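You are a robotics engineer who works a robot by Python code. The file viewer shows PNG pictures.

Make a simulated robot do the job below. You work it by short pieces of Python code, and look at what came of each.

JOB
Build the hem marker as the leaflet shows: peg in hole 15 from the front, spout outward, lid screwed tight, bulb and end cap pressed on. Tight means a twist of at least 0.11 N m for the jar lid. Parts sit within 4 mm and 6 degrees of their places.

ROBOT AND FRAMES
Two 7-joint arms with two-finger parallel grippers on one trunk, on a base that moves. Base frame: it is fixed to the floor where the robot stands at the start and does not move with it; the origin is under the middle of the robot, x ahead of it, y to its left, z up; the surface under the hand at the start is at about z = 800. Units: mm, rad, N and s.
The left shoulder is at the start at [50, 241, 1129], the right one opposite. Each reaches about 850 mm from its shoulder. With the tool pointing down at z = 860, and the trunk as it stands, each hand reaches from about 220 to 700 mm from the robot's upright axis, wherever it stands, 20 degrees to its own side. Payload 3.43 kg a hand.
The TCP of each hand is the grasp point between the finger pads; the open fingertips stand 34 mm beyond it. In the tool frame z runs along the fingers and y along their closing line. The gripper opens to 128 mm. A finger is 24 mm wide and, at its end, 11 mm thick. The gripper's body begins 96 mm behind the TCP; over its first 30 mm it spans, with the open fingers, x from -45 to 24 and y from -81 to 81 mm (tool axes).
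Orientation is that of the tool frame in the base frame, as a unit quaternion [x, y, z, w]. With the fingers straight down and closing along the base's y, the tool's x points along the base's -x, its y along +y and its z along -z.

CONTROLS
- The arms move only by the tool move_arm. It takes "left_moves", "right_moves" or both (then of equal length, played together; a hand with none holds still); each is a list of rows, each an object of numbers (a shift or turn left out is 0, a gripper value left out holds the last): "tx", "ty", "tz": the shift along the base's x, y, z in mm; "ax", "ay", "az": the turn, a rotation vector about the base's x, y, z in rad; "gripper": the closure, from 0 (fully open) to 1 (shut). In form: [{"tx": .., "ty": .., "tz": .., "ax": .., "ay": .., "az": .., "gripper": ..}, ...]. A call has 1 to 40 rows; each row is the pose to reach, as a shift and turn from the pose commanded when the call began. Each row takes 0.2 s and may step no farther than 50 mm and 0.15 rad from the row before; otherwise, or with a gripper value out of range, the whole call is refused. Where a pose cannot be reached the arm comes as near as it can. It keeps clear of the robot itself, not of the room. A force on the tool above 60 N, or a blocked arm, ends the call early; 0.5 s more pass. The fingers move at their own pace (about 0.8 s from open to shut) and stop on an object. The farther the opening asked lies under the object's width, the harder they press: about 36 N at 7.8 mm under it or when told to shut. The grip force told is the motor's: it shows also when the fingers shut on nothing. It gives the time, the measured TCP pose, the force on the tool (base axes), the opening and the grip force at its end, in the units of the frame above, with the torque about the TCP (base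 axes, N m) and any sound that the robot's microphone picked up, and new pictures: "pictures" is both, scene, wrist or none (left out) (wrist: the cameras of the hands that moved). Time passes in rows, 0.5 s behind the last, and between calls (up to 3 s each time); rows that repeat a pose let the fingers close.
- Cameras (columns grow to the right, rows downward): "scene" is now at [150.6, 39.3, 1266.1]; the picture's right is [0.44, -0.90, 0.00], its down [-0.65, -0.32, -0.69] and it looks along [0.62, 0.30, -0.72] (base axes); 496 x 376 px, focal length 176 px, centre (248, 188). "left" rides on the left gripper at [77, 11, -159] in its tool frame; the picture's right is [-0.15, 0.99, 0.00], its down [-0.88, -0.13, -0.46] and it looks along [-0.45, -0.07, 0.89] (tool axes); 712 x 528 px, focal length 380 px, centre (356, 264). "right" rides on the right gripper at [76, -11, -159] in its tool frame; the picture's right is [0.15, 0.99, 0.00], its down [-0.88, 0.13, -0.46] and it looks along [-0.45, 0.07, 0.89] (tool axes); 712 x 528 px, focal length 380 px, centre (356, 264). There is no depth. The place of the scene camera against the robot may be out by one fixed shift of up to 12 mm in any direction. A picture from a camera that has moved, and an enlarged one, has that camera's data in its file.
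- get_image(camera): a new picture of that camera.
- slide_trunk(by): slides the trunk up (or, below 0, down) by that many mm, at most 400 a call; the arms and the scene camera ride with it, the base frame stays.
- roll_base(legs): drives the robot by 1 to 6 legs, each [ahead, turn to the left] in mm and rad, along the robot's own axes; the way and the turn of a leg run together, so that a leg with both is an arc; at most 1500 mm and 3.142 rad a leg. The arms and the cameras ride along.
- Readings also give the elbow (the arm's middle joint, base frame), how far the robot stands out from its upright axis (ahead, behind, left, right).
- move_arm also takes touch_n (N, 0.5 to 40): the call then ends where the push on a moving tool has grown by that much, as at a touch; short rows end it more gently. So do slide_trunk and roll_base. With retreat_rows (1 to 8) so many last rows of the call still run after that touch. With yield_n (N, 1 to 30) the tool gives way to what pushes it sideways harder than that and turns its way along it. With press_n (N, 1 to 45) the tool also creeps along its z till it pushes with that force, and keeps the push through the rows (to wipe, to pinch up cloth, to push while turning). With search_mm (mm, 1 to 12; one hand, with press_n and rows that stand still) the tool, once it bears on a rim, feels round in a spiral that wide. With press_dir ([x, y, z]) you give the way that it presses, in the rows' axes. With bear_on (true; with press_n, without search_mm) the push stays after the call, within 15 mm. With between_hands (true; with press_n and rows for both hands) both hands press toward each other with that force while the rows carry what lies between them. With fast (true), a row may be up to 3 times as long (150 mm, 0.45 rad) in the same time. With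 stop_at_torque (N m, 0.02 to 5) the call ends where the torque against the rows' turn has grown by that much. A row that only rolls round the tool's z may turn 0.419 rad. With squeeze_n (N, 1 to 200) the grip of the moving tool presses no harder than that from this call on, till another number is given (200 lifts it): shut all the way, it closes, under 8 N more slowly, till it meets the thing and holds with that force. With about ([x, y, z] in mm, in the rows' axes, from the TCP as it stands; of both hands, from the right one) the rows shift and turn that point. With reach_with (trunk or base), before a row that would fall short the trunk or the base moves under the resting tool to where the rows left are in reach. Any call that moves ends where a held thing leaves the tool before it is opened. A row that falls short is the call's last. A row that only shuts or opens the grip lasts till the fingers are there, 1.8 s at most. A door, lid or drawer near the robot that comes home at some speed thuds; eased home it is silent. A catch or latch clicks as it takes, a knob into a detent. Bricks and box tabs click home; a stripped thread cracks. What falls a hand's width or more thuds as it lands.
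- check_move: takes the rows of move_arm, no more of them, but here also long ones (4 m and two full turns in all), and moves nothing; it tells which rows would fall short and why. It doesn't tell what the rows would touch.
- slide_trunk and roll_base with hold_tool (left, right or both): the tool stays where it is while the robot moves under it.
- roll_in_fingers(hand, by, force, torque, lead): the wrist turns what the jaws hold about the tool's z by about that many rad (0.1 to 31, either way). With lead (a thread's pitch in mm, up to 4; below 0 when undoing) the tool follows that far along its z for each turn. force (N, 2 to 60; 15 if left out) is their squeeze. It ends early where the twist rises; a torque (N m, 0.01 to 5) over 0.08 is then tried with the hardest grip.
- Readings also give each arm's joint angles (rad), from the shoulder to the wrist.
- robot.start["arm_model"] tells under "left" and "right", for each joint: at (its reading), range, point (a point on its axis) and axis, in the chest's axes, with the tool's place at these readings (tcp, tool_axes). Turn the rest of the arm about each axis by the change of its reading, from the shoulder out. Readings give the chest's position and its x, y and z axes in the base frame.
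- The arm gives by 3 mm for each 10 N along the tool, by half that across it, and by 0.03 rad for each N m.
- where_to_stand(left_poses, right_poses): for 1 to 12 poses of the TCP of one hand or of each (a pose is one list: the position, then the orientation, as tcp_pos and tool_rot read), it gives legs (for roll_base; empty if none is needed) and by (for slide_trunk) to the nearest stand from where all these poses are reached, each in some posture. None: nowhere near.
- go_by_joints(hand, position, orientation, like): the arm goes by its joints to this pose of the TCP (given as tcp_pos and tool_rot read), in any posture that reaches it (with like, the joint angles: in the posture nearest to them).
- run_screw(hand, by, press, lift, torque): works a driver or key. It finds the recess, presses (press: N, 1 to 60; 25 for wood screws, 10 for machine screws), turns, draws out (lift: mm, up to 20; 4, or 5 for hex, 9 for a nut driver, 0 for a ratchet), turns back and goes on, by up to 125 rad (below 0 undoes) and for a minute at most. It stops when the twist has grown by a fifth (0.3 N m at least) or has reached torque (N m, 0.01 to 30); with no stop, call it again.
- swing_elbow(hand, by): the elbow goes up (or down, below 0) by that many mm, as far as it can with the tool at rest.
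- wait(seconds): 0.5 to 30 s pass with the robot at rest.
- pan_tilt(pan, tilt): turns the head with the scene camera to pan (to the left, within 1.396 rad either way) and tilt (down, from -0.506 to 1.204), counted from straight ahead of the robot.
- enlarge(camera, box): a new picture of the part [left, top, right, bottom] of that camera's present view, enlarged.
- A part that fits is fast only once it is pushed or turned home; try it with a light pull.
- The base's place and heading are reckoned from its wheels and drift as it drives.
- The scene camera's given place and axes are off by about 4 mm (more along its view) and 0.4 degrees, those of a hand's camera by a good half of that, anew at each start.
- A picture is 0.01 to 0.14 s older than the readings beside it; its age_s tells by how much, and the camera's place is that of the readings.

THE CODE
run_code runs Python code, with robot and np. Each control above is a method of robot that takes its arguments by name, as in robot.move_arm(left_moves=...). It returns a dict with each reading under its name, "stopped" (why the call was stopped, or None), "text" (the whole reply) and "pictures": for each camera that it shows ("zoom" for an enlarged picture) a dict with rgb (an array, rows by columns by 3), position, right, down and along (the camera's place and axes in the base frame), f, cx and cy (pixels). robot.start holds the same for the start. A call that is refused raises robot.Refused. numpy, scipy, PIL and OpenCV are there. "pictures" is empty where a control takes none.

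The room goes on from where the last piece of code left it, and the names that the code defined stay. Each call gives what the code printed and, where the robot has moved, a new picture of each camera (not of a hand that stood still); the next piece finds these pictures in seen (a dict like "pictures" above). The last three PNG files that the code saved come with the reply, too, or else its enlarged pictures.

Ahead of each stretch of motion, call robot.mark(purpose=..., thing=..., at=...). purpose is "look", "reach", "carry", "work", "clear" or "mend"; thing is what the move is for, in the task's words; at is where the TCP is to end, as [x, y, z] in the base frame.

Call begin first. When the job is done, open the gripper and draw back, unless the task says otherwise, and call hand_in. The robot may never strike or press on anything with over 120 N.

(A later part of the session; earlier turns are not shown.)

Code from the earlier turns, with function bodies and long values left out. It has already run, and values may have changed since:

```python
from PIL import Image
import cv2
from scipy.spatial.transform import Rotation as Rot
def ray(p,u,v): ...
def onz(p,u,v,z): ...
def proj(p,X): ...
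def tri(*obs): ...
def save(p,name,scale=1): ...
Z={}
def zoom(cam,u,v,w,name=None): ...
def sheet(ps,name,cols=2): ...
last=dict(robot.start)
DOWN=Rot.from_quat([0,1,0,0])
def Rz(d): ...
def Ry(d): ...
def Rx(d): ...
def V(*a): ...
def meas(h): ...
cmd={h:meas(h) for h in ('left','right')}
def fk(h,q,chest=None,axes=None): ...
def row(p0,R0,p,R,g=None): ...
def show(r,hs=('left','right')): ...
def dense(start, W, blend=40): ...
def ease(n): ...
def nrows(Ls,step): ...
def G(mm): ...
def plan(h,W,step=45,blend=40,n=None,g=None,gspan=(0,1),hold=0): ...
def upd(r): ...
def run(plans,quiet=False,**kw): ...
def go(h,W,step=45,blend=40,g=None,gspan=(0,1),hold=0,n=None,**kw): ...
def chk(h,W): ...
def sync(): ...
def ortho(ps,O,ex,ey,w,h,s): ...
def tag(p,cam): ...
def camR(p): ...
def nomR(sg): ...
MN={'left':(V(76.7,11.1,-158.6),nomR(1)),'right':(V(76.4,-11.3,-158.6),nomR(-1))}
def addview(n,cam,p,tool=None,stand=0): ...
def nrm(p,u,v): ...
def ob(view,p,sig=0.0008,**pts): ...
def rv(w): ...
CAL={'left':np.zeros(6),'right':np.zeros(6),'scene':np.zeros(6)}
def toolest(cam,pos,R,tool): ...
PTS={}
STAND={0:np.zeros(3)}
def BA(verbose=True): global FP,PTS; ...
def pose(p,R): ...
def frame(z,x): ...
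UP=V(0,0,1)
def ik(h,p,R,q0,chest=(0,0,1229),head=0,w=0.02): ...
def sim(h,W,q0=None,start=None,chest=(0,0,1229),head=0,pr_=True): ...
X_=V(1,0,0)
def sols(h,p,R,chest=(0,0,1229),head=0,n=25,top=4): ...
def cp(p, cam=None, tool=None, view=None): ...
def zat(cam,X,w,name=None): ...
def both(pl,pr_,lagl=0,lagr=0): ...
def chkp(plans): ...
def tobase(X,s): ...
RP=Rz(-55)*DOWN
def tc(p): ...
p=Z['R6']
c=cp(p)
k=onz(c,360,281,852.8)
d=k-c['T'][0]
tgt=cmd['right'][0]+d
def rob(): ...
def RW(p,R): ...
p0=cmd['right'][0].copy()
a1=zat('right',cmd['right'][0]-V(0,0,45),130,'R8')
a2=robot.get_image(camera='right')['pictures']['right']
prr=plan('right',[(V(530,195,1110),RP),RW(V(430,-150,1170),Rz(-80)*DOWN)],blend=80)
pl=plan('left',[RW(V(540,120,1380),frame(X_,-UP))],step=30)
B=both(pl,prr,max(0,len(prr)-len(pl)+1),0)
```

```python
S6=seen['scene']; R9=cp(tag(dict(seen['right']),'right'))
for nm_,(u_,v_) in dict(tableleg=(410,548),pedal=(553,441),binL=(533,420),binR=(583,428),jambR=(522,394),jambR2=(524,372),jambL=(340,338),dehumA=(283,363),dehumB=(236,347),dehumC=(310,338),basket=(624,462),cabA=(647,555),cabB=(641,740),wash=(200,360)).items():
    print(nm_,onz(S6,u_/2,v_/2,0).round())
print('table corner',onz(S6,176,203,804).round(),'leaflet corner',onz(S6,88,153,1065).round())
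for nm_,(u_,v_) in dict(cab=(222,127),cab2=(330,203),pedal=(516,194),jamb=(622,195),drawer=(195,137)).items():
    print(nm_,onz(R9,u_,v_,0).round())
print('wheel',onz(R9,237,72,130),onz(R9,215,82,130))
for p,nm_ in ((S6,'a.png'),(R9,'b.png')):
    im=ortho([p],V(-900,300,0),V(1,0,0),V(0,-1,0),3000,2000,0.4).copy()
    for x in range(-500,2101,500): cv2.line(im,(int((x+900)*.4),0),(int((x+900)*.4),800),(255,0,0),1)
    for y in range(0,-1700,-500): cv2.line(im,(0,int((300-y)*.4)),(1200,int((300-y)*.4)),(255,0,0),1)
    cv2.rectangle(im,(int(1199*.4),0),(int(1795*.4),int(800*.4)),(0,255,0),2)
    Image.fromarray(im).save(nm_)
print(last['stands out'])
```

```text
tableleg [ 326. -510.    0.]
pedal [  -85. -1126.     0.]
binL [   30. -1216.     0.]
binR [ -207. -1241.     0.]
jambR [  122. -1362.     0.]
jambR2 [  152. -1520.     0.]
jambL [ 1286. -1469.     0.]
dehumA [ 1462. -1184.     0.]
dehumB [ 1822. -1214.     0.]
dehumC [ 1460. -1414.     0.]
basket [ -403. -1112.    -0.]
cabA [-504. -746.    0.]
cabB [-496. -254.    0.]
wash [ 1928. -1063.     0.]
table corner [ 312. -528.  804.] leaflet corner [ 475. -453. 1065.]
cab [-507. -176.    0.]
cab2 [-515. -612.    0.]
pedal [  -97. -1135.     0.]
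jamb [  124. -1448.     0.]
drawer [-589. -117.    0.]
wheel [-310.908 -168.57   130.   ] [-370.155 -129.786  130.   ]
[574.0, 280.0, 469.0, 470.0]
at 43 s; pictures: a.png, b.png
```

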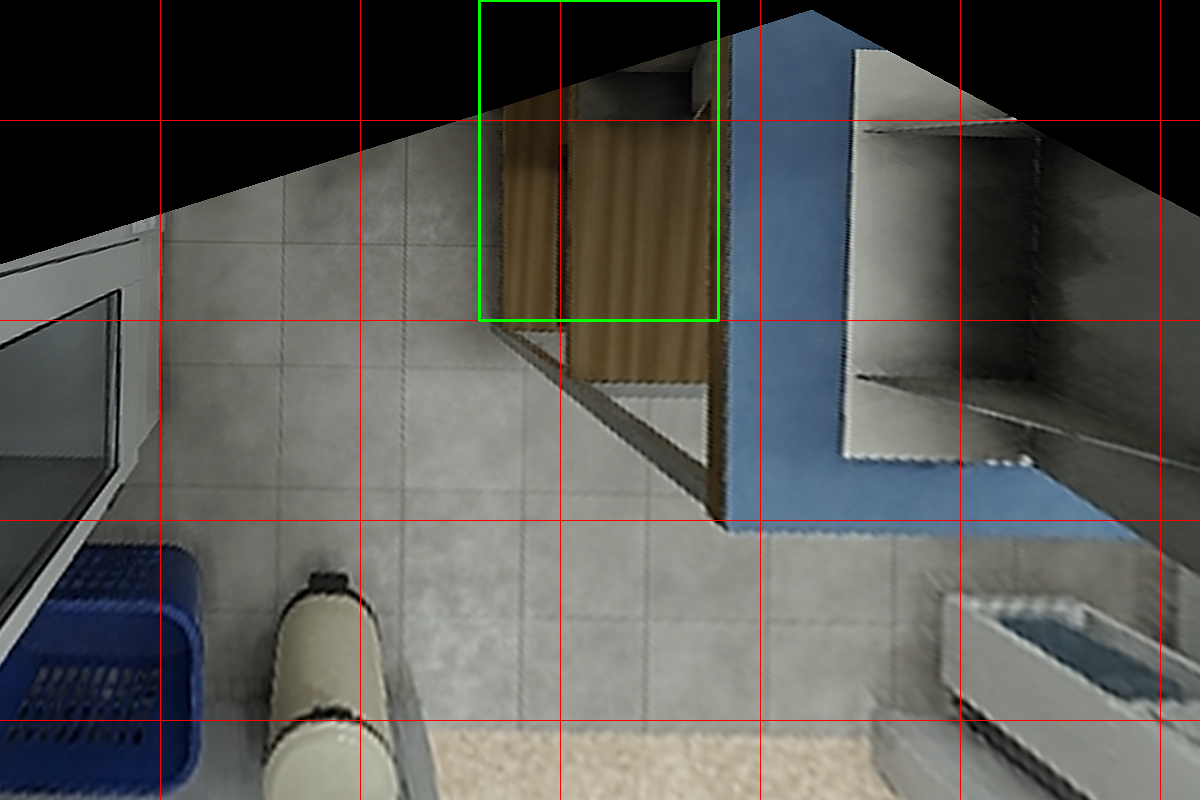

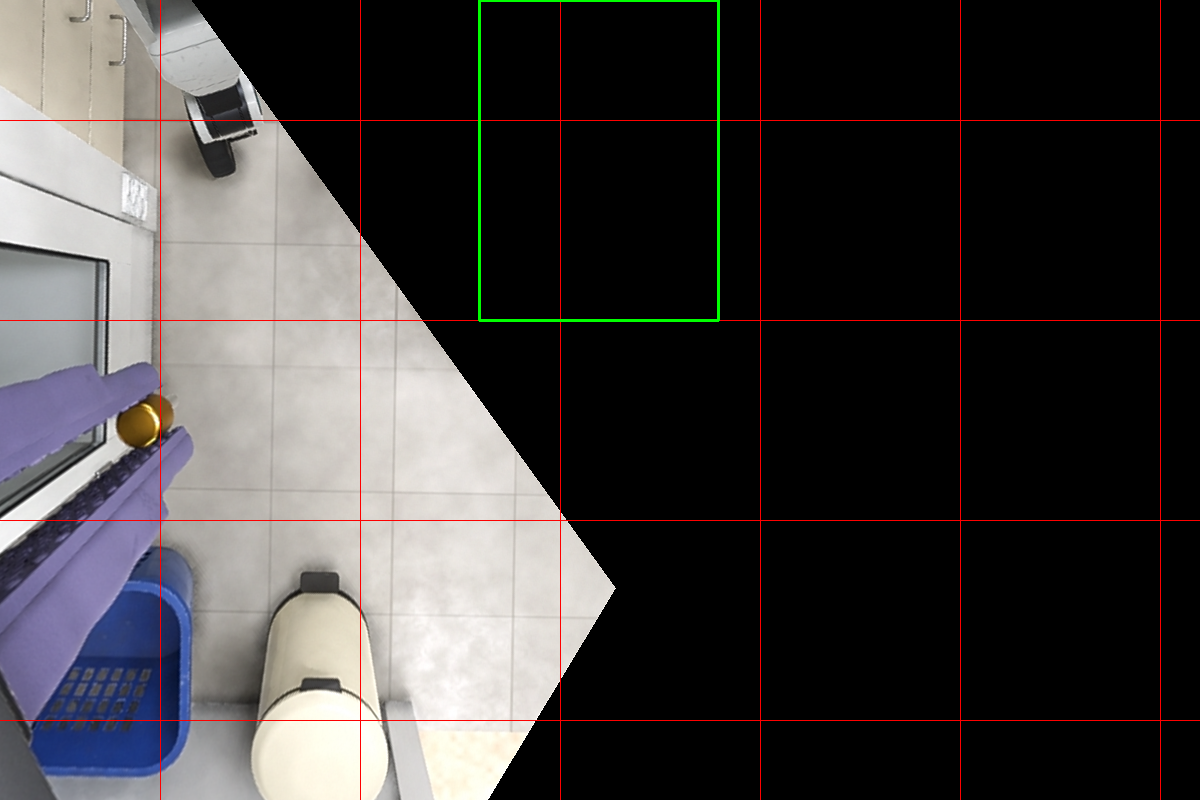

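```python
def simlegs(legs,x=None):
    x=np.array(last['robot x, y, heading'] if x is None else x,float); out=[x.copy()]
    for a,t in legs:
        for i in range(40):
            x[2]+=t/80; x[0]+=a/40*np.cos(x[2]); x[1]+=a/40*np.sin(x[2]); x[2]+=t/80; out.append(x.copy())
        print('  leg',a,t,'->',x.round(2))
    return np.array(out)
robot.mark(purpose='carry',thing='peg',at=[775,-28,952])
prr=plan('right',[RW(V(560,-130,1140),Rz(-80)*DOWN)])
if chkp({'right':prr}):
    r=run({'right':prr}); print(last['stands out'])
legs=[[540,-0.195],[515,1.46]]
o=simlegs(legs)
print('corner',np.linalg.norm(o[:,:2]-V(305,-520),axis=1).min(),'pedal',np.linalg.norm(o[:,:2]-V(-45,-1130),axis=1).min())
oo,Q=rob(); e=Q.inv().apply(V(*last['right_elbow'])-oo); print(e)
print('elbow x min',min(x[0]+e[0]*np.cos(x[2])-e[1]*np.sin(x[2]) for x in o))
```

```text
5 every row is in reach
t 44.8 stopped None
right [-112.2, -594.2, 1138.1] [0.972, 0.236, 0.0, 0.001] F [-0.2, -0.1, -0.8] M [0.0, 0.03, -0.02] open 14.3 grip 35.5 q [1.944, 0.321, -1.756, 1.107, -1.227, 1.674, -0.976] elb [-363.6, -431.8, 1338.0]
chest [-156.5, -23.2, 1229.6] base [-157.8, -22.8, -1.265]
>> right joints allow a turn about the tool's z of: [4.189, -1.92]
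>> stops so far: 2
[626.0, 280.0, 469.0, 389.0]
  leg 540 -0.195 -> [ -46.31 -550.29   -1.46]
  leg 515 1.46 -> [ 304.29 -864.05   -0.  ]
corner 344.0470832836899 pedal 357.7420138486232
[ 328.323 -319.45  1338.   ]
elbow x min -363.58744234305345
at 45 s; pictures: scene, right
```

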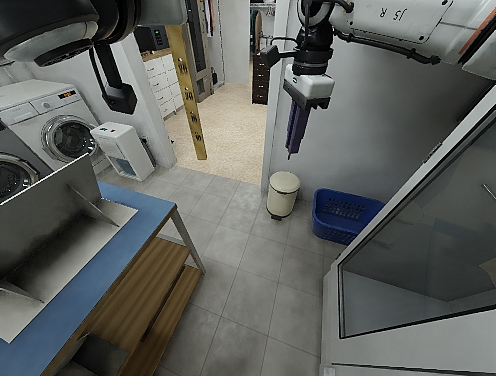

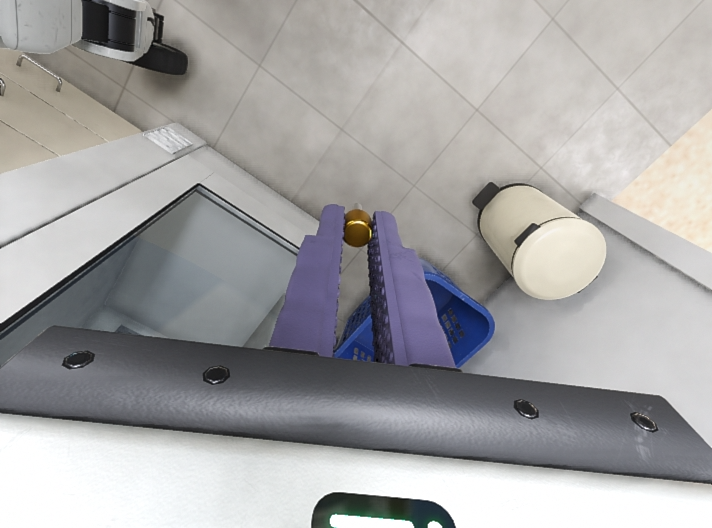

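```python
robot.mark(purpose='carry',thing='rule',at=[746,-22,1200])
r=upd(robot.roll_base(legs=[[542,-0.195],[515,1.42]])); sync(); show(r)
save(r['pictures']['scene'],'a.png',2)
```

```text
t 52.0 stopped stopped in leg 1: the robot was blocked (the scanner: something stands in an arm's way); the commanded pose is now the measured one
left [134.2, -981.2, 1378.2] [0.465, 0.532, -0.466, 0.533] F [-0.2, 0.3, -0.8] M [0.04, -0.04, -0.01] open 24.8 grip 36.0 q [1.73, 0.604, -1.178, 2.175, 0.37, -1.653, 1.258] elb [385.9, -711.0, 1279.1]
right [-106.1, -1031.5, 1137.6] [0.988, 0.154, 0.0, 0.001] F [-0.9, 0.1, -0.7] M [0.0, 0.0, 0.0] open 14.3 grip 35.7 q [1.946, 0.323, -1.756, 1.107, -1.227, 1.676, -0.976] elb [-329.5, -831.4, 1335.5]
chest [-55.8, -463.0, 1229.5] base [-57.6, -458.5, -1.435]
>> stops so far: 3
>> stopped in leg 1: the robot was blocked (the scanner: something stands in an arm's way); the commanded pose is now the measured one
at 52 s; pictures: scene, right, left, a.png
```

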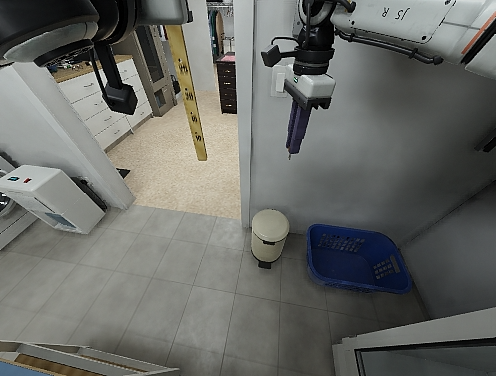

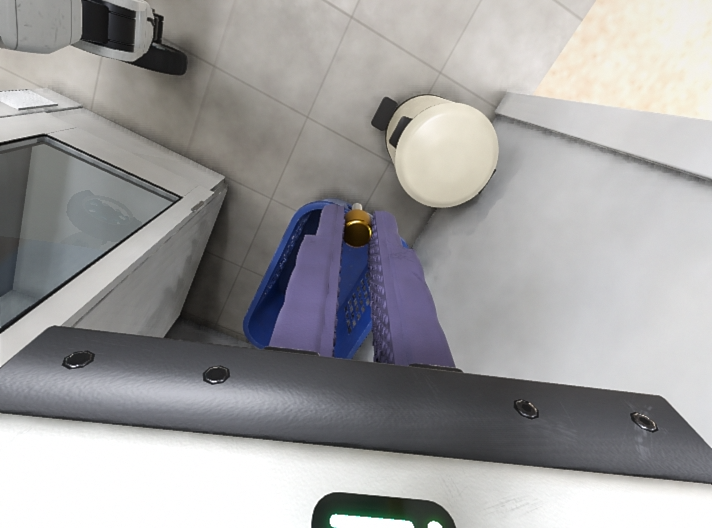

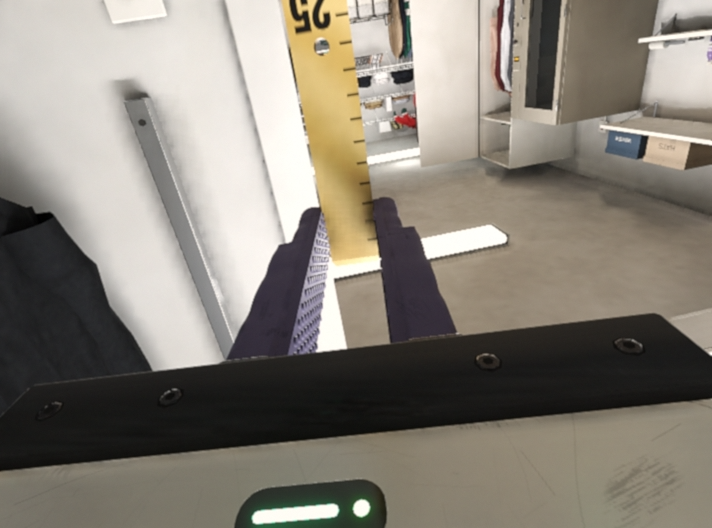

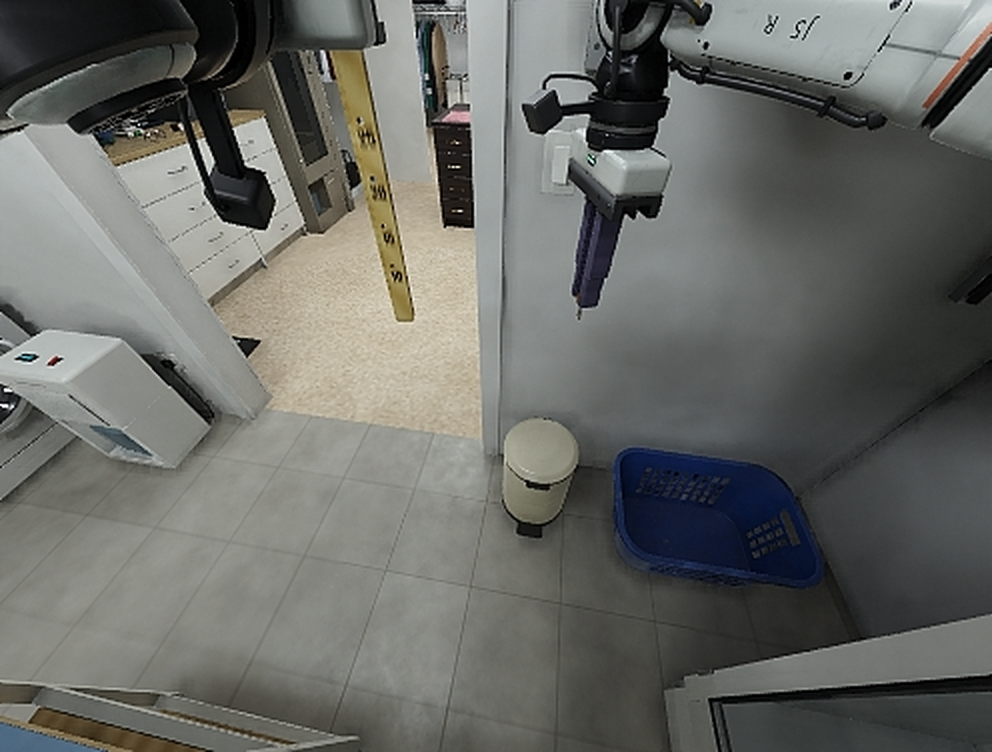

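```python
def fakecam(cam,t,q):
    R=Rot.from_quat(q).as_matrix(); Rc=R@MN[cam][1]
    return dict(position=V(*t)+R@MN[cam][0],right=Rc[:,0],down=Rc[:,1],along=Rc[:,2],f=380.2,cx=356.,cy=264.)
La=fakecam('left',[115.9,-505.4,1379.4],[0.419,0.569,-0.42,0.57]); Lb=seen['left']
print('rail end',tri((La,155,113),(Lb,142,122)))
print('hem',tri((La,70,139),(Lb,45,208)),tri((La,92,165),(Lb,85,255)))
for u_,v_ in ((835,35),(920,40),(810,30)):
    o,d=ray(S6,u_/2,v_/2); print([ (o+d*(y-o[1])/d[1]).round() for y in (-1050,-1250,-1400)])
S7=seen['scene']; R10=cp(tag(dict(seen['right']),'right'))
print('leg',onz(S7,179,370,0),'pedal',onz(R10,385,97,30),'bin',onz(R10,443,153,420),'jamb',onz(R10,505,93,0))
```

```text
rail end (array([  -94. , -1397.9,  1324. ]), [0.6, 0.6])
hem (array([ -257.4, -1361.1,  1375.9]), [32.9, 32.9]) (array([ -210.8, -1302.9,  1431.1]), [38.0, 38.0])
[array([ -380., -1050.,  1345.]), array([ -443., -1250.,  1340.]), array([ -489., -1400.,  1336.])]
[array([ -492., -1050.,  1340.]), array([ -579., -1250.,  1334.]), array([ -645., -1400.,  1330.])]
[array([ -344., -1050.,  1350.]), array([ -398., -1250.,  1346.]), array([ -438., -1400.,  1343.])]
leg [ 329.694 -526.965    0.   ] pedal [  -65.201 -1112.112    30.   ] bin [ -100.869 -1248.611   420.   ] jamb [  109.227 -1444.758     0.   ]
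at 52 s; pictures: none, as the robot has not moved
```

```python
robot.mark(purpose='carry',thing='peg',at=[775,-28,952])
prr=plan('right',[RW(V(520,-170,955),Rz(-80)*DOWN)])
if chkp({'right':prr}):
    r=run({'right':prr}); print(last['stands out'])
    legs=[[112,0],[498,1.42]]
    o=simlegs(legs)
    print('corner',np.linalg.norm(o[:,:2]-V(310,-535),axis=1).min(),'pedal',np.linalg.norm(o[:,:2]-V(-60,-1115),axis=1).min())
    if last['right_elbow'][2]<1262:
        robot.mark(purpose='carry',thing='rule',at=[746,-22,1200])
        r=upd(robot.roll_base(legs=legs)); sync(); show(r)
        save(r['pictures']['scene'],'a.png',2)
```

```text
6 every row is in reach
t 53.7 stopped None
right [-153.2, -1002.0, 956.3] [0.988, 0.154, 0.0, 0.001] F [-0.4, 0.2, -1.5] M [0.01, -0.04, 0.01] open 14.3 grip 35.8 q [1.703, 0.543, -1.894, 1.473, -1.431, 1.33, -0.85] elb [-392.2, -832.8, 1259.8]
chest [-55.9, -462.8, 1229.2] base [-57.6, -458.5, -1.435]
>> right joints allow a turn about the tool's z of: [3.84, -2.094]
>> stops so far: 3
[590.0, 280.0, 469.0, 456.0]
  leg 112 0 -> [ -42.44 -569.47   -1.44]
  leg 498 1.42 -> [ 299.8  -872.67   -0.02]
corner 337.8256434577109 pedal 345.65234457091117
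t 58.7 stopped None
left [836.2, -734.5, 1378.8] [-0.01, 0.707, 0.011, 0.707] F [-1.2, -0.6, -0.3] M [0.02, -0.01, -0.02] open 24.8 grip 36.1 q [1.73, 0.604, -1.176, 2.175, 0.37, -1.653, 1.257] elb [596.3, -457.4, 1279.1]
right [827.7, -1022.5, 954.8] [0.631, 0.776, -0.001, -0.001] F [0.3, 0.4, -0.6] M [-0.04, 0.0, -0.01] open 14.3 grip 36.0 q [1.702, 0.539, -1.892, 1.468, -1.428, 1.333, -0.852] elb [636.9, -1240.5, 1259.5]
chest [299.8, -870.8, 1230.6] base [301.8, -867.3, 0.03]
>> stops so far: 3
>> cut short: leg 2
at 59 s; pictures: scene, right, left, a.png
```

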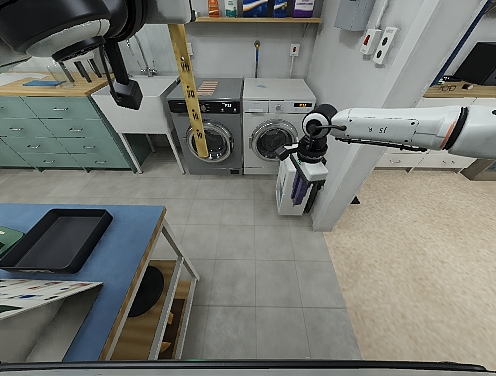

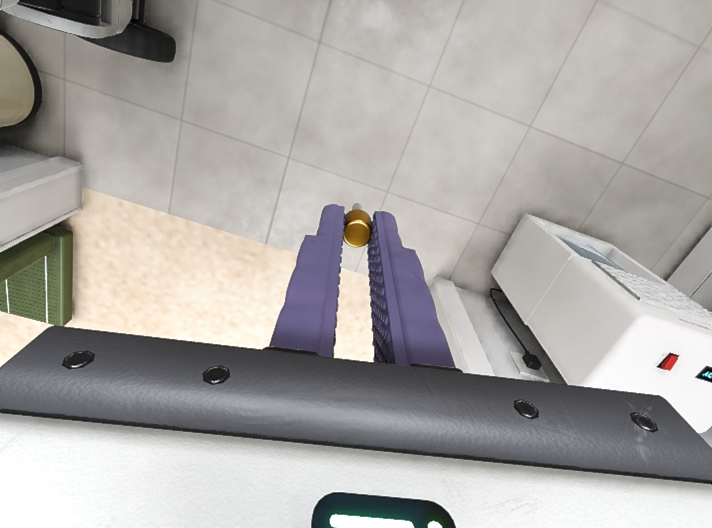

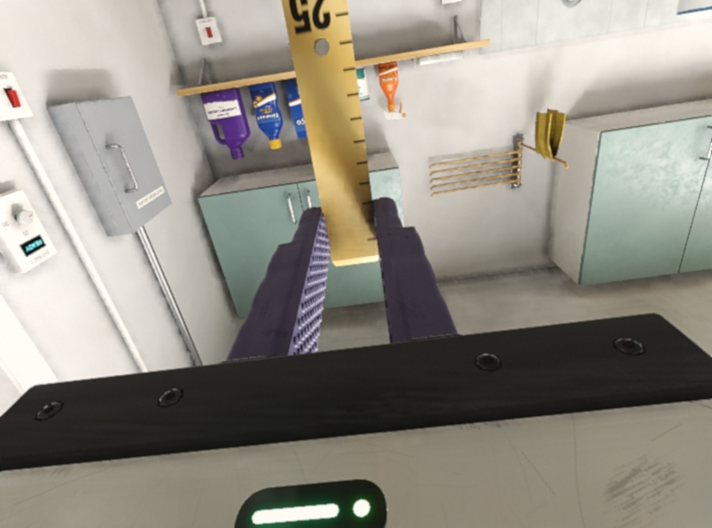

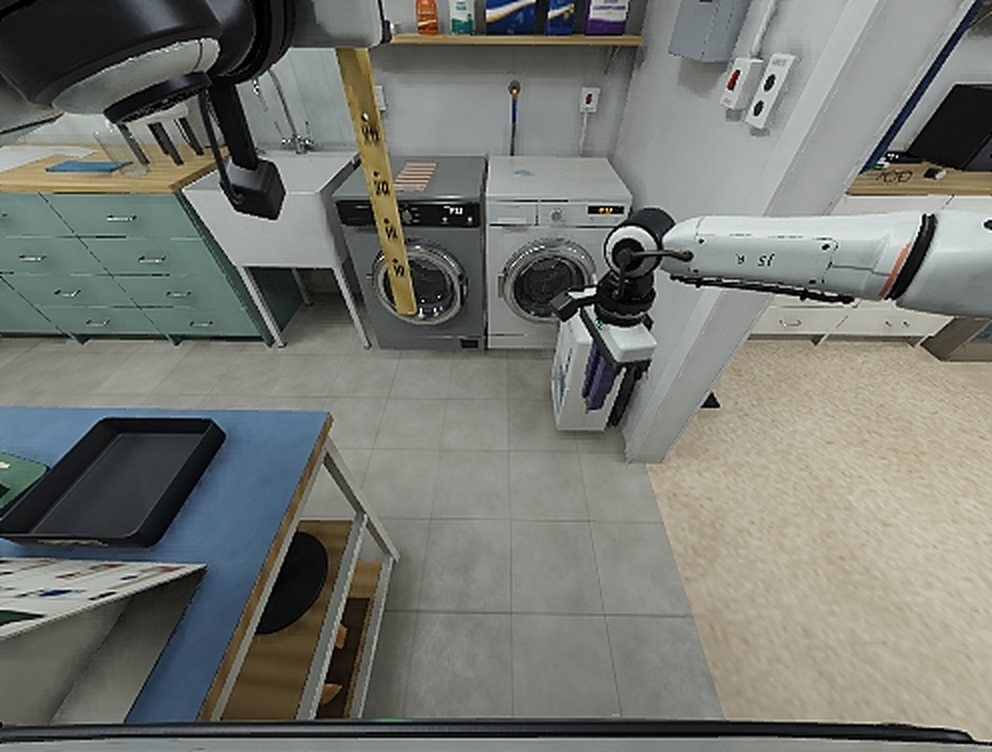

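```python
S8=seen['scene']
print('far corner',onz(S8,165.5,206,804),'far edge',onz(S8,0,203,804),'end edge',onz(S8,98,360,804),'leg',onz(S8,199,279,0),'wash',onz(S8,200,175,0),'drawers',onz(S8,60,171,0),'dehum',onz(S8,279,215,0))
print('leaflet base corner',onz(S8,103.5,283,806))
rdir=PTS['k1']-PTS['k0']+PTS['kb1']-PTS['kb0']; rdir[2]=0; rdir/=np.linalg.norm(rdir); fdir=V(rdir[1],-rdir[0],0)
SO=(PTS['k0']+PTS['k1'])/2+11.2*fdir; SO[2]=814.5; print(SO,fdir,np.degrees(np.arctan2(fdir[1],fdir[0])))
for ax_,hd in (((1187,290),245),((1187,290),225),((1290,200),215)):
    ch=(ax_[0],ax_[1],1229); print('stand',ax_,hd)
    print(' right peg pre'); sols('right',SO+fdir*80+UP*136,frame(-fdir,-UP),ch,hd,n=14,top=3)
    print(' left rule'); sols('left',SO+fdir*30+UP*319,frame(-fdir,-UP),ch,hd,n=8,top=2)
```

```text
far corner [ 892.817 -515.184  804.   ] far edge [884.997 171.453 804.   ] end edge [ 446.177 -522.08   804.   ] leg [ 860.944 -497.617    0.   ] wash [1979.364 -252.313    0.   ] drawers [1993.458 1436.034   -0.   ] dehum [ 1442.463 -1123.365     0.   ]
leaflet base corner [ 603.865 -438.561  806.   ]
[716.537 -17.783 814.5  ] [ 0.976 -0.219  0.   ] -12.657845186401172
stand (1187, 290) 245
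 right peg pre
    [ 0.3  -0.28 -0.49  1.23 -1.68 -1.91  1.51] m 0.10 [989. 211. 952.]
    [ 0.25 -0.38 -0.34  1.23  1.3   1.79 -1.61] m 0.02 [1021.  214.  958.]
 left rule
    [ 1.27  0.11 -1.52  1.5  -0.25 -0.03  1.52] m 0.51 [1271. -132. 1139.]
    [ 1.24  0.11 -1.48  1.5   0.62 -0.04  0.62] m 0.51 [1272. -130. 1131.]
stand (1187, 290) 225
 right peg pre
 left rule
    [ 1.15  0.56 -1.38  1.88 -0.12 -0.27  1.33] m 0.64 [1250. -198. 1122.]
    [ 0.66  0.32 -0.77  1.88  0.83 -0.5  -0.06] m 0.64 [1244. -113. 1002.]
stand (1290, 200) 215
 right peg pre
    [ 0.33 -0.38 -0.63  1.1  -1.67 -1.55  1.55] m 0.02 [1096.  205.  966.]
    [ 0.72 -0.12 -1.32  1.1  -0.85 -2.    1.7 ] m 0.01 [ 976.  205. 1002.]
    [ 0.31 -0.4  -0.59  1.1   1.43  1.52 -1.58] m 0.00 [1102.  203.  967.]
 left rule
    [ 0.91  0.28 -1.09  1.73  0.07 -0.48  0.82] m 0.68 [1225. -222. 1050.]
    [ 0.44 -0.23 -0.43  1.73  0.53 -0.73 -0.42] m 0.17 [1223.  -44.  966.]
at 59 s; pictures: none, as the robot has not moved
```

```python
legs=[[580,-0.06],[800,1.6],[230,0],[100,1.60]]
o=simlegs(legs)
print('corner',np.linalg.norm(o[:,:2]-V(893,-515),axis=1).min())
robot.mark(purpose='carry',thing='rule',at=[740,-40,1200])
r=upd(robot.roll_base(legs=legs)); sync(); show(r)
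save(r['pictures']['scene'],'a.png',2)
```

```text
leg 580 -0.06 -> [ 881.71 -867.3    -0.03]
  leg 800 1.6 -> [1396.74 -367.89    1.57]
  leg 230 0 -> [1396.93 -137.89    1.57]
  leg 100 1.6 -> [1332.65  -75.36    3.17]
corner 352.48075841576207
t 71.2 stopped None
left [788.2, -263.6, 1379.0] [-0.706, -0.04, 0.706, -0.041] F [-0.5, 0.2, -0.8] M [0.01, -0.03, 0.02] open 24.8 grip 36.3 q [1.724, 0.606, -1.171, 2.175, 0.37, -1.649, 1.251] elb [1047.1, -518.8, 1277.4]
right [770.2, 24.0, 955.6] [0.803, -0.596, 0.0, 0.0] F [-0.8, 0.0, -0.6] M [0.0, -0.01, 0.0] open 14.3 grip 35.9 q [1.702, 0.541, -1.89, 1.471, -1.429, 1.335, -0.85] elb [941.6, 262.4, 1260.3]
chest [1309.6, -82.0, 1229.4] base [1308.0, -83.2, -3.025]
>> stops so far: 3
>> cut short: leg 2
at 71 s; pictures: scene, right, left, a.png
```

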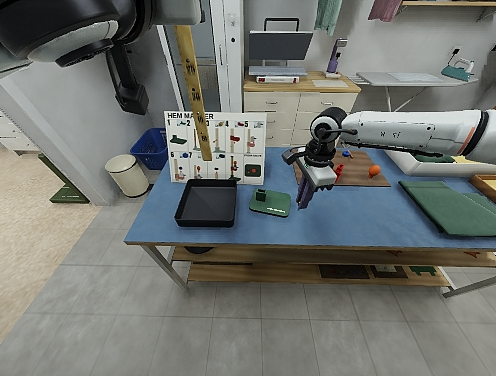

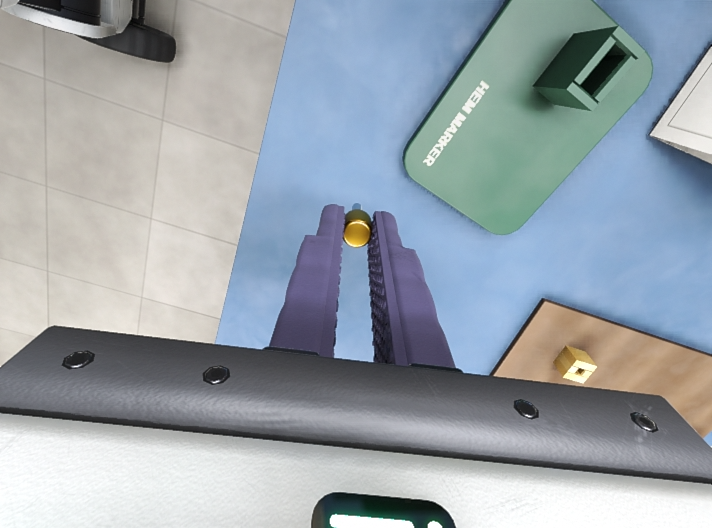

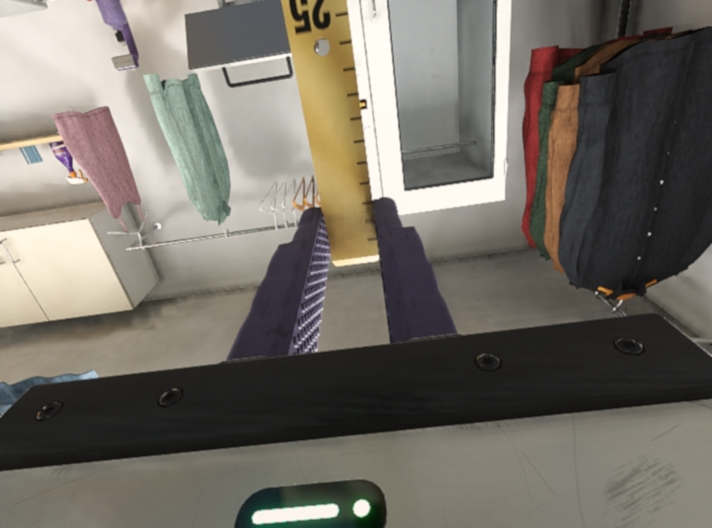

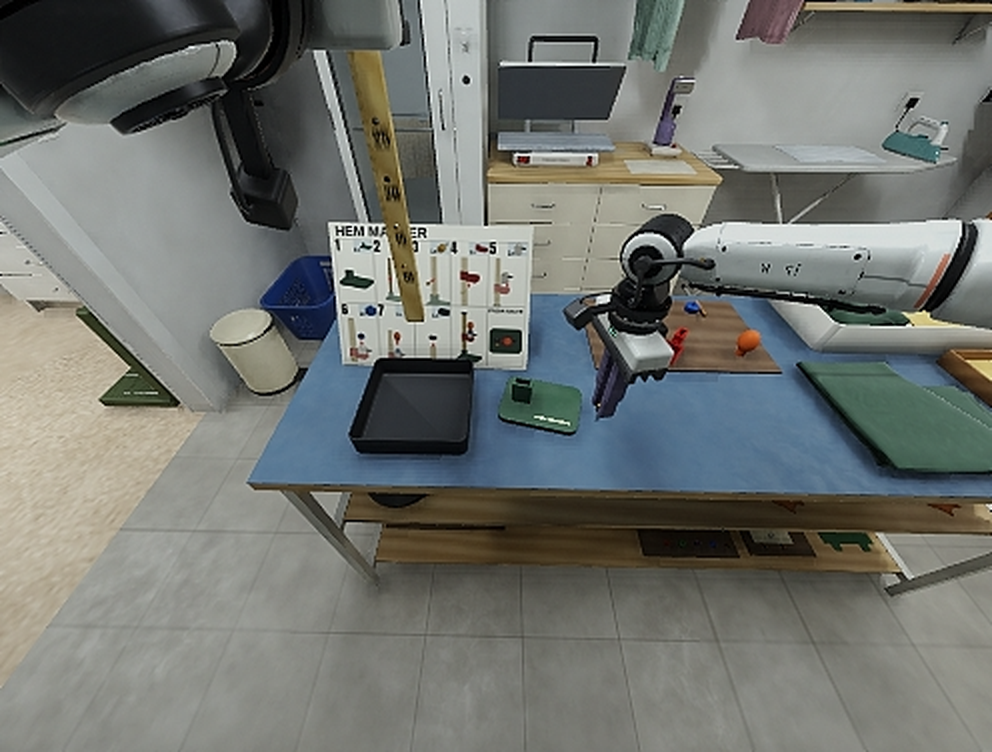

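```python
R11=tag(dict(seen['right']),'right'); S9=tag(dict(seen['scene']),'scene')
sheet([tag(zoom('right',586,68,130,'R11s'),'right'),tag(zoom('right',576,364,89,'R11b'),'right'),tag(zoom('scene',261,196,42,'S9s'),'scene'),tag(zoom('scene',203,148,42,'S9r'),'scene')],'a.png')
save(zoom('scene',216,148,110),'b.png',2.5)
```

```text
at 71 s; pictures: a.png, b.png
```

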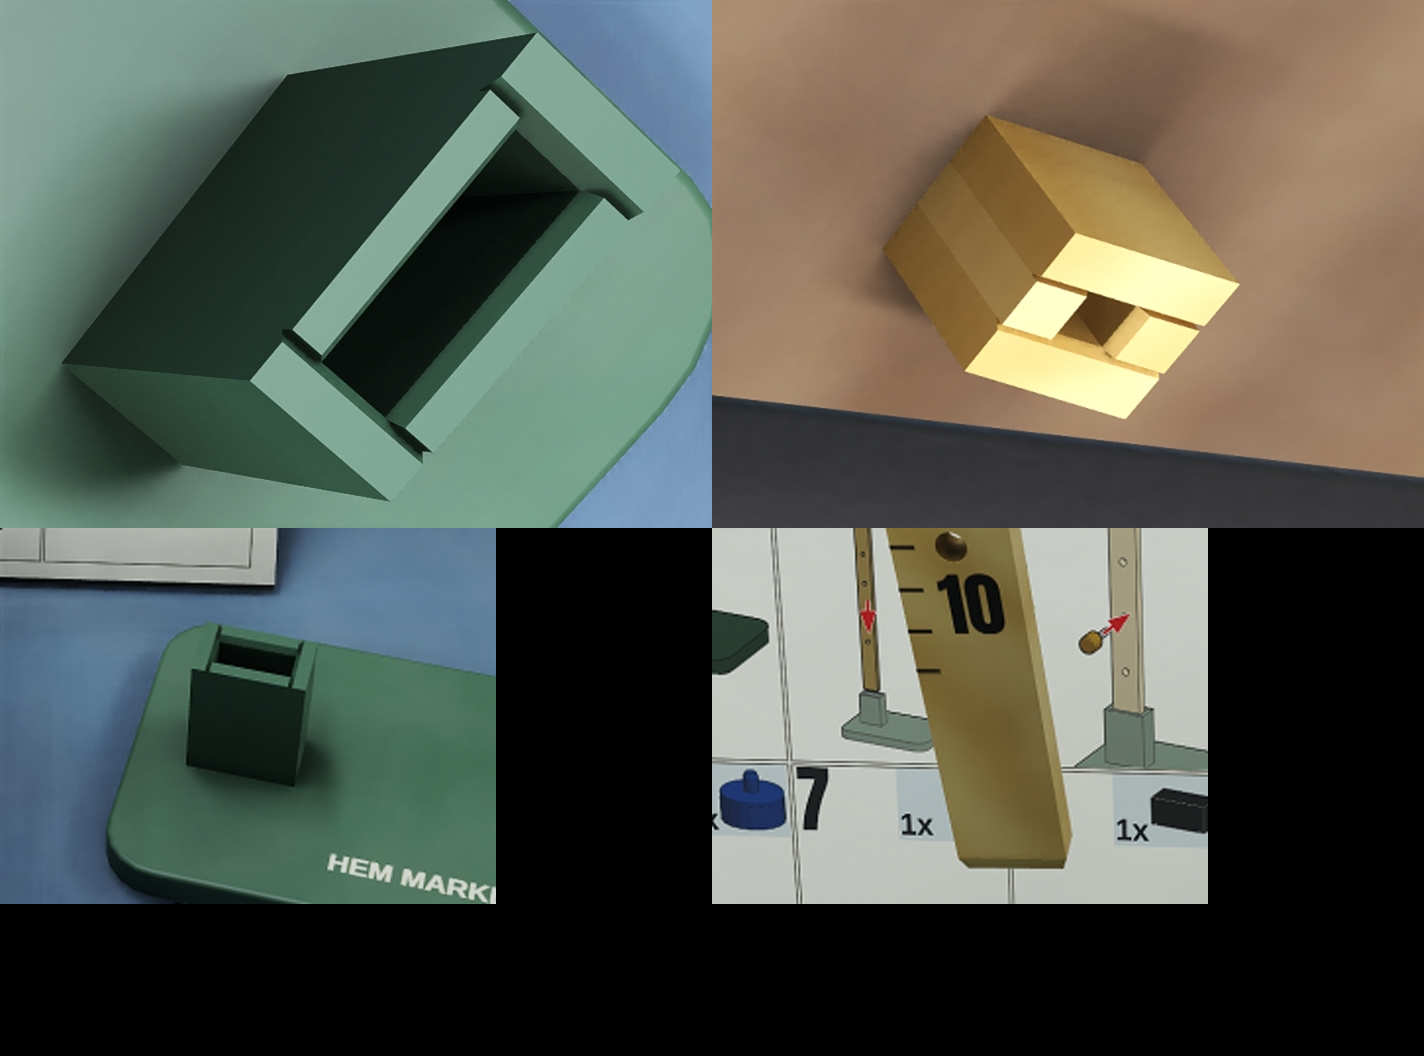

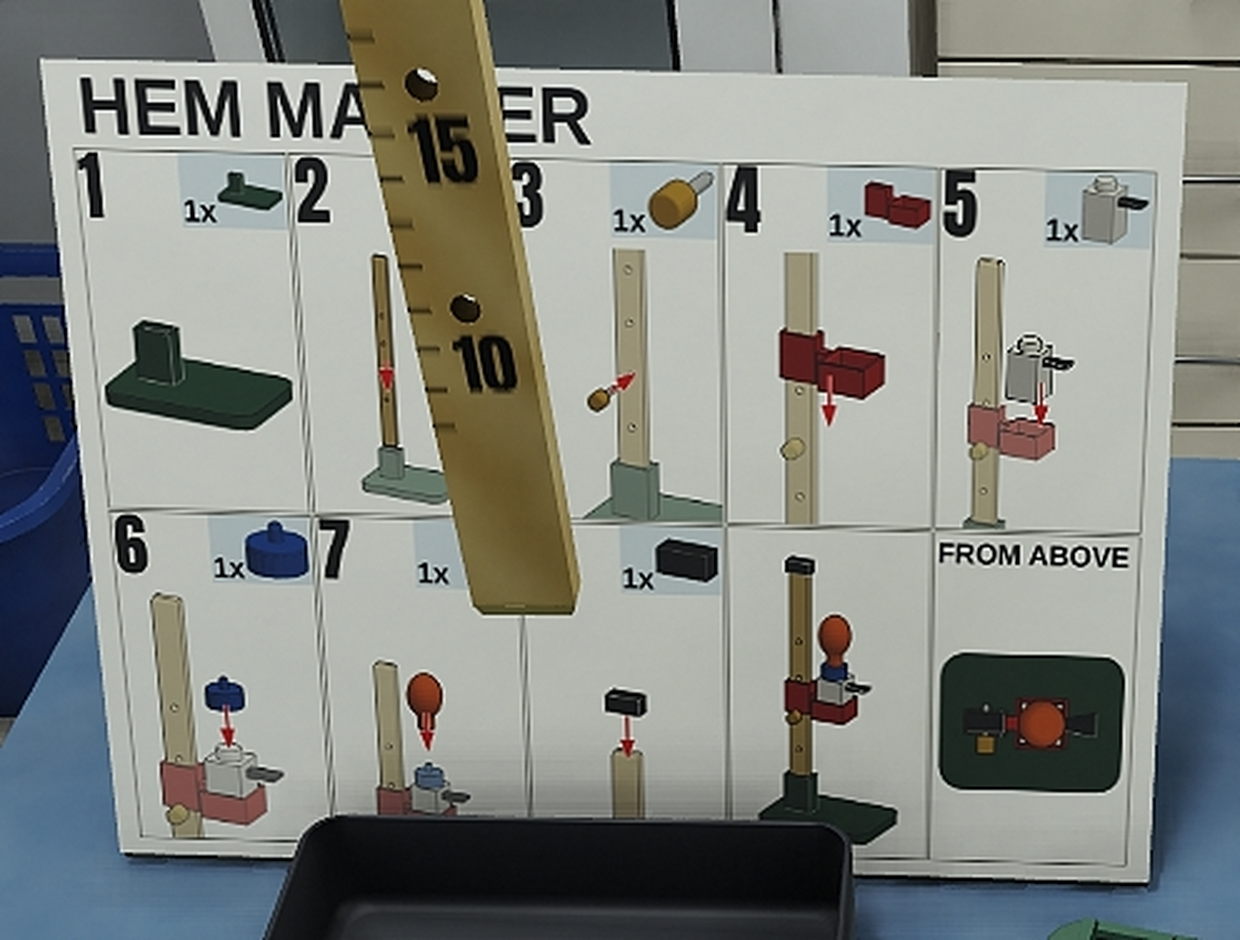

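```python
addview('R11','right',R11,R11['tool'],stand=3); addview('S9','scene',S9,None,stand=3)
ob('R11',Z['R11s'],k2=(249,380),k1=(389,500),k3=(537,32),k0=(682,174),kb2=(61,363),kb3=(288,74),kb1=(180,464))
ob('R11',Z['R11b'],b0=(528,285),b1=(414,418),b2=(253,372))
ob('S9',Z['S9s'],k3=(191,142),k2=(306,162),k1=(319,116),kb3=(187,238),kb2=(294,258))
BA()
for k in ('k0','k1','k2','k3','kb0','kb1','kb2','kb3'): print(k,PTS[k].round(1),tobase(PTS[k],3).round(1))
c=cp(Z['R11s']); Kc=np.array([onz(c,*uv,864.3) for uv in ((682,174),(389,500),(249,380),(537,32))]); print(Kc)
SO=Kc.mean(0); rdir=Kc[1]-Kc[0]+Kc[2]-Kc[3]; rdir/=np.linalg.norm(rdir); fdir=V(rdir[1],-rdir[0],0); print(SO,fdir,np.degrees(np.arctan2(fdir[1],fdir[0])))
o,Q=rob(); print('socket in robot frame',Q.inv().apply(SO-o))
c=cp(R11); e1,e2=onz(c,410,143,814.5),onz(c,503,3,814.5); print('plate edge',np.degrees(np.arctan2(*(e1-e2)[[1,0]]))-90)
pL=tc(tag(dict(seen['left']),'left')); print('h25 in tool',onz(pL,322,47,26.2),'top',onz(pL,335,266,27.7),onz(pL,377,261,27.7))
```

```text
cost 344.5727772889077 n 316 CAL {'left': array([-4.874,  2.599, -0.082, -0.131, -2.862,  5.425]), 'right': array([ -1.751,   2.588,  -2.108,  10.07 , -11.345,   4.531]), 'scene': array([ 3.39 , -0.965, -3.199, -0.228,  1.257,  1.853])} finger [11.758  1.042 32.575] stands {0: array([0., 0., 0.]), 1: array([  0.493,  -9.908, -15.306]), 2: array([ 5.068, -9.356, -5.415]), 3: array([ 51.071,  78.181, -31.384])}
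big [('R1', 'neck', array([ 0.4, -2.7])), ('R4', 'b0', array([ 4.3, -2. ])), ('R5', 'kb1', array([ 3.9, -0.6])), ('R5', 'k1', array([ 2.9, -1.9])), ('R11', 'k1', array([ 0.9, -2.6])), ('R11', 'kb2', array([37.3,  0.2])), ('R11', 'b0', array([4.6, 0.9])), ('R11', 'b1', array([2.8, 1.8])), ('R11', 'b2', array([ 4., -0.])), ('S9', 'k3', array([ 1.5, -3.5])), ('S9', 'k2', array([-7.5, 12.7])), ('S9', 'kb2', array([-8.2, -0.5]))] fin 3.6531541277744215
{'L0': array([ 0.5, -0.3, -0.3, -0.2,  0.4, -1.5]), 'R0': array([-0.,  0.,  0.,  0.,  0.,  0.]), 'L1': array([-0.3, -0. , -0.3,  0.1,  0.8,  0.1]), 'R1': array([ 0.1,  0.6,  0.1,  1.1, -0.6,  1.8]), 'R2': array([-0.8, -0.3,  0.6,  0.4,  2.2,  0.5]), 'L2': array([-0.8, -2.4,  0.1, -0.5,  0.3, -0.5]), 'L3': array([-0.5, -2.4,  0.1, -0.8, -0.2, -0. ]), 'R3': array([-0.4, -0.3, -0.2, -1.1,  0.6,  0.8]), 'R4': array([ 0. ,  0.1, -0.1,  0. , -0. ,  0. ]), 'R5': array([ 0.1,  0.1, -0.2, -0.2, -0.3,  1.1]), 'R11': array([  4.6,   5.6,   1.3,  -0.2,  -0.4, -23.4]), 'S9': array([-0. , -0.2,  0.1, -0.5, -0.1,  0. ])}
k0 [699.6 -37.3 863. ] [ 655.4 -117.   863. ]
k1 [708.2   0.4 862.5] [662.8 -79.  862.5]
k2 [718.4  -7.4 838. ] [673.2 -86.5 838. ]
k3 [721.9 -42.4 862. ] [ 677.7 -121.4  862. ]
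kb0 [698.5 -37.9 814.6] [ 654.2 -117.6  814.6]
kb1 [709.    0.6 811.6] [663.5 -78.9 811.6]
kb2 [716.3  -9.3 795.4] [671.1 -88.4 795.4]
kb3 [722.2 -42.7 810.7] [ 678.  -121.7  810.7]
[[ 655.663 -124.409  864.3  ]
 [ 662.203  -86.273  864.3  ]
 [ 684.227  -89.601  864.3  ]
 [ 678.304 -128.015  864.3  ]]
[ 670.099 -107.074  864.3  ] [ 0.987 -0.161  0.   ] -9.246964477781017
socket in robot frame [637.951 -51.077 864.3  ]
plate edge -7.2945771671131325
h25 in tool [82.56   0.781 26.2  ] top [-21.661 -12.326  27.7  ] [-22.099  10.975  27.7  ]
at 71 s; pictures: none, as the robot has not moved
```

```python
CAL.update(left=V(-4.693,1.11,1.202,0.664,4.614,0.514),right=V(-0.666,-0.18,1.087,0.083,0.588,-1.45),scene=np.zeros(6))
STAND[3]=V(51,85,-45)
PTS.update(k2=V(731.5,-1,864),kb2=V(731.5,-1,814),k0=V(701.4,-34,864.4),k1=V(709.5,3.4,864),k3=V(723.5,-38.4,864.4))
BA(False); BA()
for k in ('k0','k1','k2','k3','kb0','kb1','kb2','kb3'): print(k,PTS[k].round(1),tobase(PTS[k],3).round(1))
c=cp(Z['R11s']); Kc=np.array([onz(c,*uv,864.3) for uv in ((682,174),(389,500),(249,380),(537,32))]); print(Kc)
SO=Kc.mean(0); rdir=Kc[1]-Kc[0]+Kc[2]-Kc[3]; rdir/=np.linalg.norm(rdir); fdir=V(rdir[1],-rdir[0],0); print(SO,fdir,np.degrees(np.arctan2(fdir[1],fdir[0])))
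o,Q=rob(); print('socket in robot frame',Q.inv().apply(SO-o))
c=cp(R11); e1,e2=onz(c,410,143,814.5),onz(c,503,3,814.5); print('plate edge',np.degrees(np.arctan2(*(e1-e2)[[1,0]]))-90)
pL=tc(tag(dict(seen['left']),'left')); print('h25 in tool',onz(pL,322,47,26.2),'top',onz(pL,335,266,27.7),onz(pL,377,261,27.7))
```

```text
cost 46.186662117651935 n 316 CAL {'left': array([-4.671,  1.117,  1.227,  0.545,  4.617,  0.448]), 'right': array([-0.596, -0.139,  1.123, -0.222,  0.382, -1.586]), 'scene': array([-1.418, -2.321, -0.72 , -0.069, -0.175, -1.077])} finger [11.75   0.868 33.912] stands {0: array([0., 0., 0.]), 1: array([ -0.235,  -3.655, -14.759]), 2: array([ 1.868, -5.899, -8.066]), 3: array([ 59.47 ,  86.827, -71.523])}
big [('L1', 'rf0', array([-2.5,  1.2])), ('R4', 'b0', array([ 3.9, -2.2]))] fin 1.119859420356445
{'L0': array([ 0.4,  0.3,  0.1,  0. , -0.4, -1.1]), 'R0': array([ 0.,  0.,  0., -0.,  0., -0.]), 'L1': array([-0.2,  0.1, -0.1,  0.2,  0.5,  0.5]), 'R1': array([ 0.1, -0. , -0. , -0.2, -0.2,  0.6]), 'R2': array([-0.3,  0.1,  0.2,  0.7,  0.7, -0.2]), 'L2': array([-0.6, -0.3, -0.1,  0.1,  0.3,  0.2]), 'L3': array([ 0.5, -0.1,  0.2, -0.2, -0.2,  0.7]), 'R3': array([ 0.1, -0.2, -0.2, -0.6, -0.2, -0.2]), 'R4': array([-0. , -0. , -0.1,  0. , -0. , -0. ]), 'R5': array([ 0. , -0. ,  0.2, -0.2, -0.2, -0. ]), 'R11': array([ 0. ,  0. , -0.2,  0.1, -0.1, -0. ]), 'S9': array([-0., -0.,  0.,  0.,  0.,  0.])}
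k0 [701.5 -33.7 864.3] [ 658.  -124.1  864.3]
k1 [710.    3.6 863.9] [663.7 -86.3 863.9]
k2 [732.4  -0.8 865.3] [686.4 -89.1 865.3]
k3 [723.6 -38.6 863.9] [ 680.4 -127.4  863.9]
kb0 [701.7 -33.6 814.7] [ 658.1 -124.   814.7]
kb1 [710.1   3.8 813.9] [663.8 -86.1 813.9]
kb2 [732.1  -0.8 815.2] [686.1 -89.1 815.2]
kb3 [723.6 -38.5 814.1] [ 680.3 -127.4  814.1]
[[ 657.826 -124.122  864.3  ]
 [ 663.816  -86.257  864.3  ]
 [ 685.833  -89.276  864.3  ]
 [ 680.453 -127.364  864.3  ]]
[ 671.982 -106.755  864.3  ] [ 0.989 -0.148  0.   ] -8.513944974919431
socket in robot frame [636.043 -51.171 864.3  ]
plate edge -6.624095410361349
h25 in tool [82.589  0.129 26.2  ] top [-20.938 -12.058  27.7  ] [-21.243  11.067  27.7  ]
at 71 s; pictures: none, as the robot has not moved
```

```python
def edgefit(p,A,B,hw=4,n=30):
    # subpixel edge between image points A,B
    im=cv2.GaussianBlur(np.asarray(p['rgb']).astype(np.float32),(0,0),0.8); A=V(*A);B=V(*B); t=(B-A)/np.linalg.norm(B-A); nn=V(-t[1],t[0]); out=[]
    ss=np.arange(-hw,hw+.01,0.1)
    for a in np.linspace(0,1,n):
        c=A+(B-A)*a; P=c+ss[:,None]*nn
        v=np.stack([map_coordinates(im[...,k],[P[:,1]-.5,P[:,0]-.5],order=1,mode='nearest') for k in range(3)],1)
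        g=np.linalg.norm(v[10:]-v[:-10],axis=1); out.append(c+ss[5+g.argmax()]*nn)
    out=np.array(out); d=(out-A)@nn; a=(out-A)@t; keep=np.ones(n,bool)
    for i in range(4):
        k=np.polyfit(a[keep],d[keep],1); e=np.abs(np.polyval(k,a)-d); keep=e<max(2.5*np.median(e),0.2)
    return A+np.polyval(k,0)*nn, B+np.polyval(k,np.linalg.norm(B-A))*nn
from scipy.ndimage import map_coordinates
c=cp(R11)
for A,B,z in (((525,221),(642,95),814),((417,183),(485,229),808),((410,137),(497,5),806)):
    a_,b_=edgefit(R11,A,B); d=onz(c,*a_,z)-onz(c,*b_,z); print(np.degrees(np.arctan2(d[1],d[0])))
def horiz(yaw,pitch,xx=-UP): return frame((Rz(yaw)*Ry(pitch)).apply(X_),xx)
o,Q=rob(); hd=Q.as_euler('zyx',degrees=True)[0]; ch=last['chest position']
PW,RWt=RW(V(540,-170,1000),horiz(8,25))
q0=np.array(last['right_joint angles'])
q1,e,m,el=ik('right',PW,RWt,V(1.1,0.6,-1.6,2.0,-0.2,-0.9,1.7),ch,hd); print(q1,e,m,Q.inv().apply(el-o))
for t in np.linspace(0,1,9):
    p,M,pts=fk('right',q0+(q1-q0)*t); print(Q.inv().apply(p-o).round(),'tip',Q.inv().apply(p+M[:,2]*66-o).round(),'cam',Q.inv().apply(p+M@V(100,0,-159)-o).round())
SB=V(SO[0],SO[1],814.5)
sim('right',[(SB+fdir*85+UP*136,frame(-fdir,-UP)),(SB+fdir*48+UP*136,frame(-fdir,-UP))],q0=q1,chest=ch,head=hd)
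sim('left',[(SB+fdir*31+UP*400,frame(-fdir,-UP)),(SB+fdir*31+UP*319,frame(-fdir,-UP))],chest=ch,head=hd);
```

```text
82.0013798985163
-7.85238916977909
82.24500778772698
[ 1.086  0.942 -1.515  2.211  0.005 -1.142  1.477] 0.0009245699382802127 0.3025675690998266 [ 226.224 -480.034 1137.783]
[ 522. -169.  955.] tip [ 522. -169.  889.] cam [ 505.  -70. 1114.]
[498. -80. 950.] tip [498. -55. 889.] cam [ 517.  -50. 1134.]
[485. -10. 977.] tip [487.  35. 929.] cam [ 535.  -60. 1151.]
[ 490.   29. 1020.] tip [499.  87. 989.] cam [ 551.  -95. 1147.]
[ 511.   35. 1060.] tip [ 533.   95. 1044.] cam [ 551. -140. 1118.]
[ 539.    9. 1081.] tip [ 576.   63. 1073.] cam [ 526. -178. 1071.]
[ 561.  -40. 1075.] tip [ 612.    1. 1067.] cam [ 477. -200. 1024.]
[ 565. -103. 1045.] tip [ 623.  -77. 1029.] cam [ 416. -204.  991.]
[ 540. -170. 1000.] tip [ 599. -162.  972.] cam [ 355. -196.  976.]
[ 756. -119.  950.] [ 0.65  0.1  -1.41  1.47 -0.91 -1.59  1.63] err 0.0 margin 0.38/0.42 dq 0.41 elbow [1041.  140.  984.]
[ 719. -114.  950.] [ 0.69  0.1  -1.36  1.38 -0.89 -1.5   1.66] err 0.0 margin 0.50/0.50 dq 0.09 elbow [1031.  138.  992.]
[ 703. -111. 1214.] [ 1.45  0.31 -1.49  1.86 -0.08 -1.27  1.49] err 0.0 margin 0.37/0.65 dq 0.13 elbow [1001. -439. 1194.]
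[ 703. -111. 1134.] [ 1.28  0.31 -1.56  1.81 -0.29 -1.23  1.59] err 0.0 margin 0.67/0.70 dq 0.11 elbow [1011. -437. 1143.]
at 71 s; pictures: none, as the robot has not moved
```

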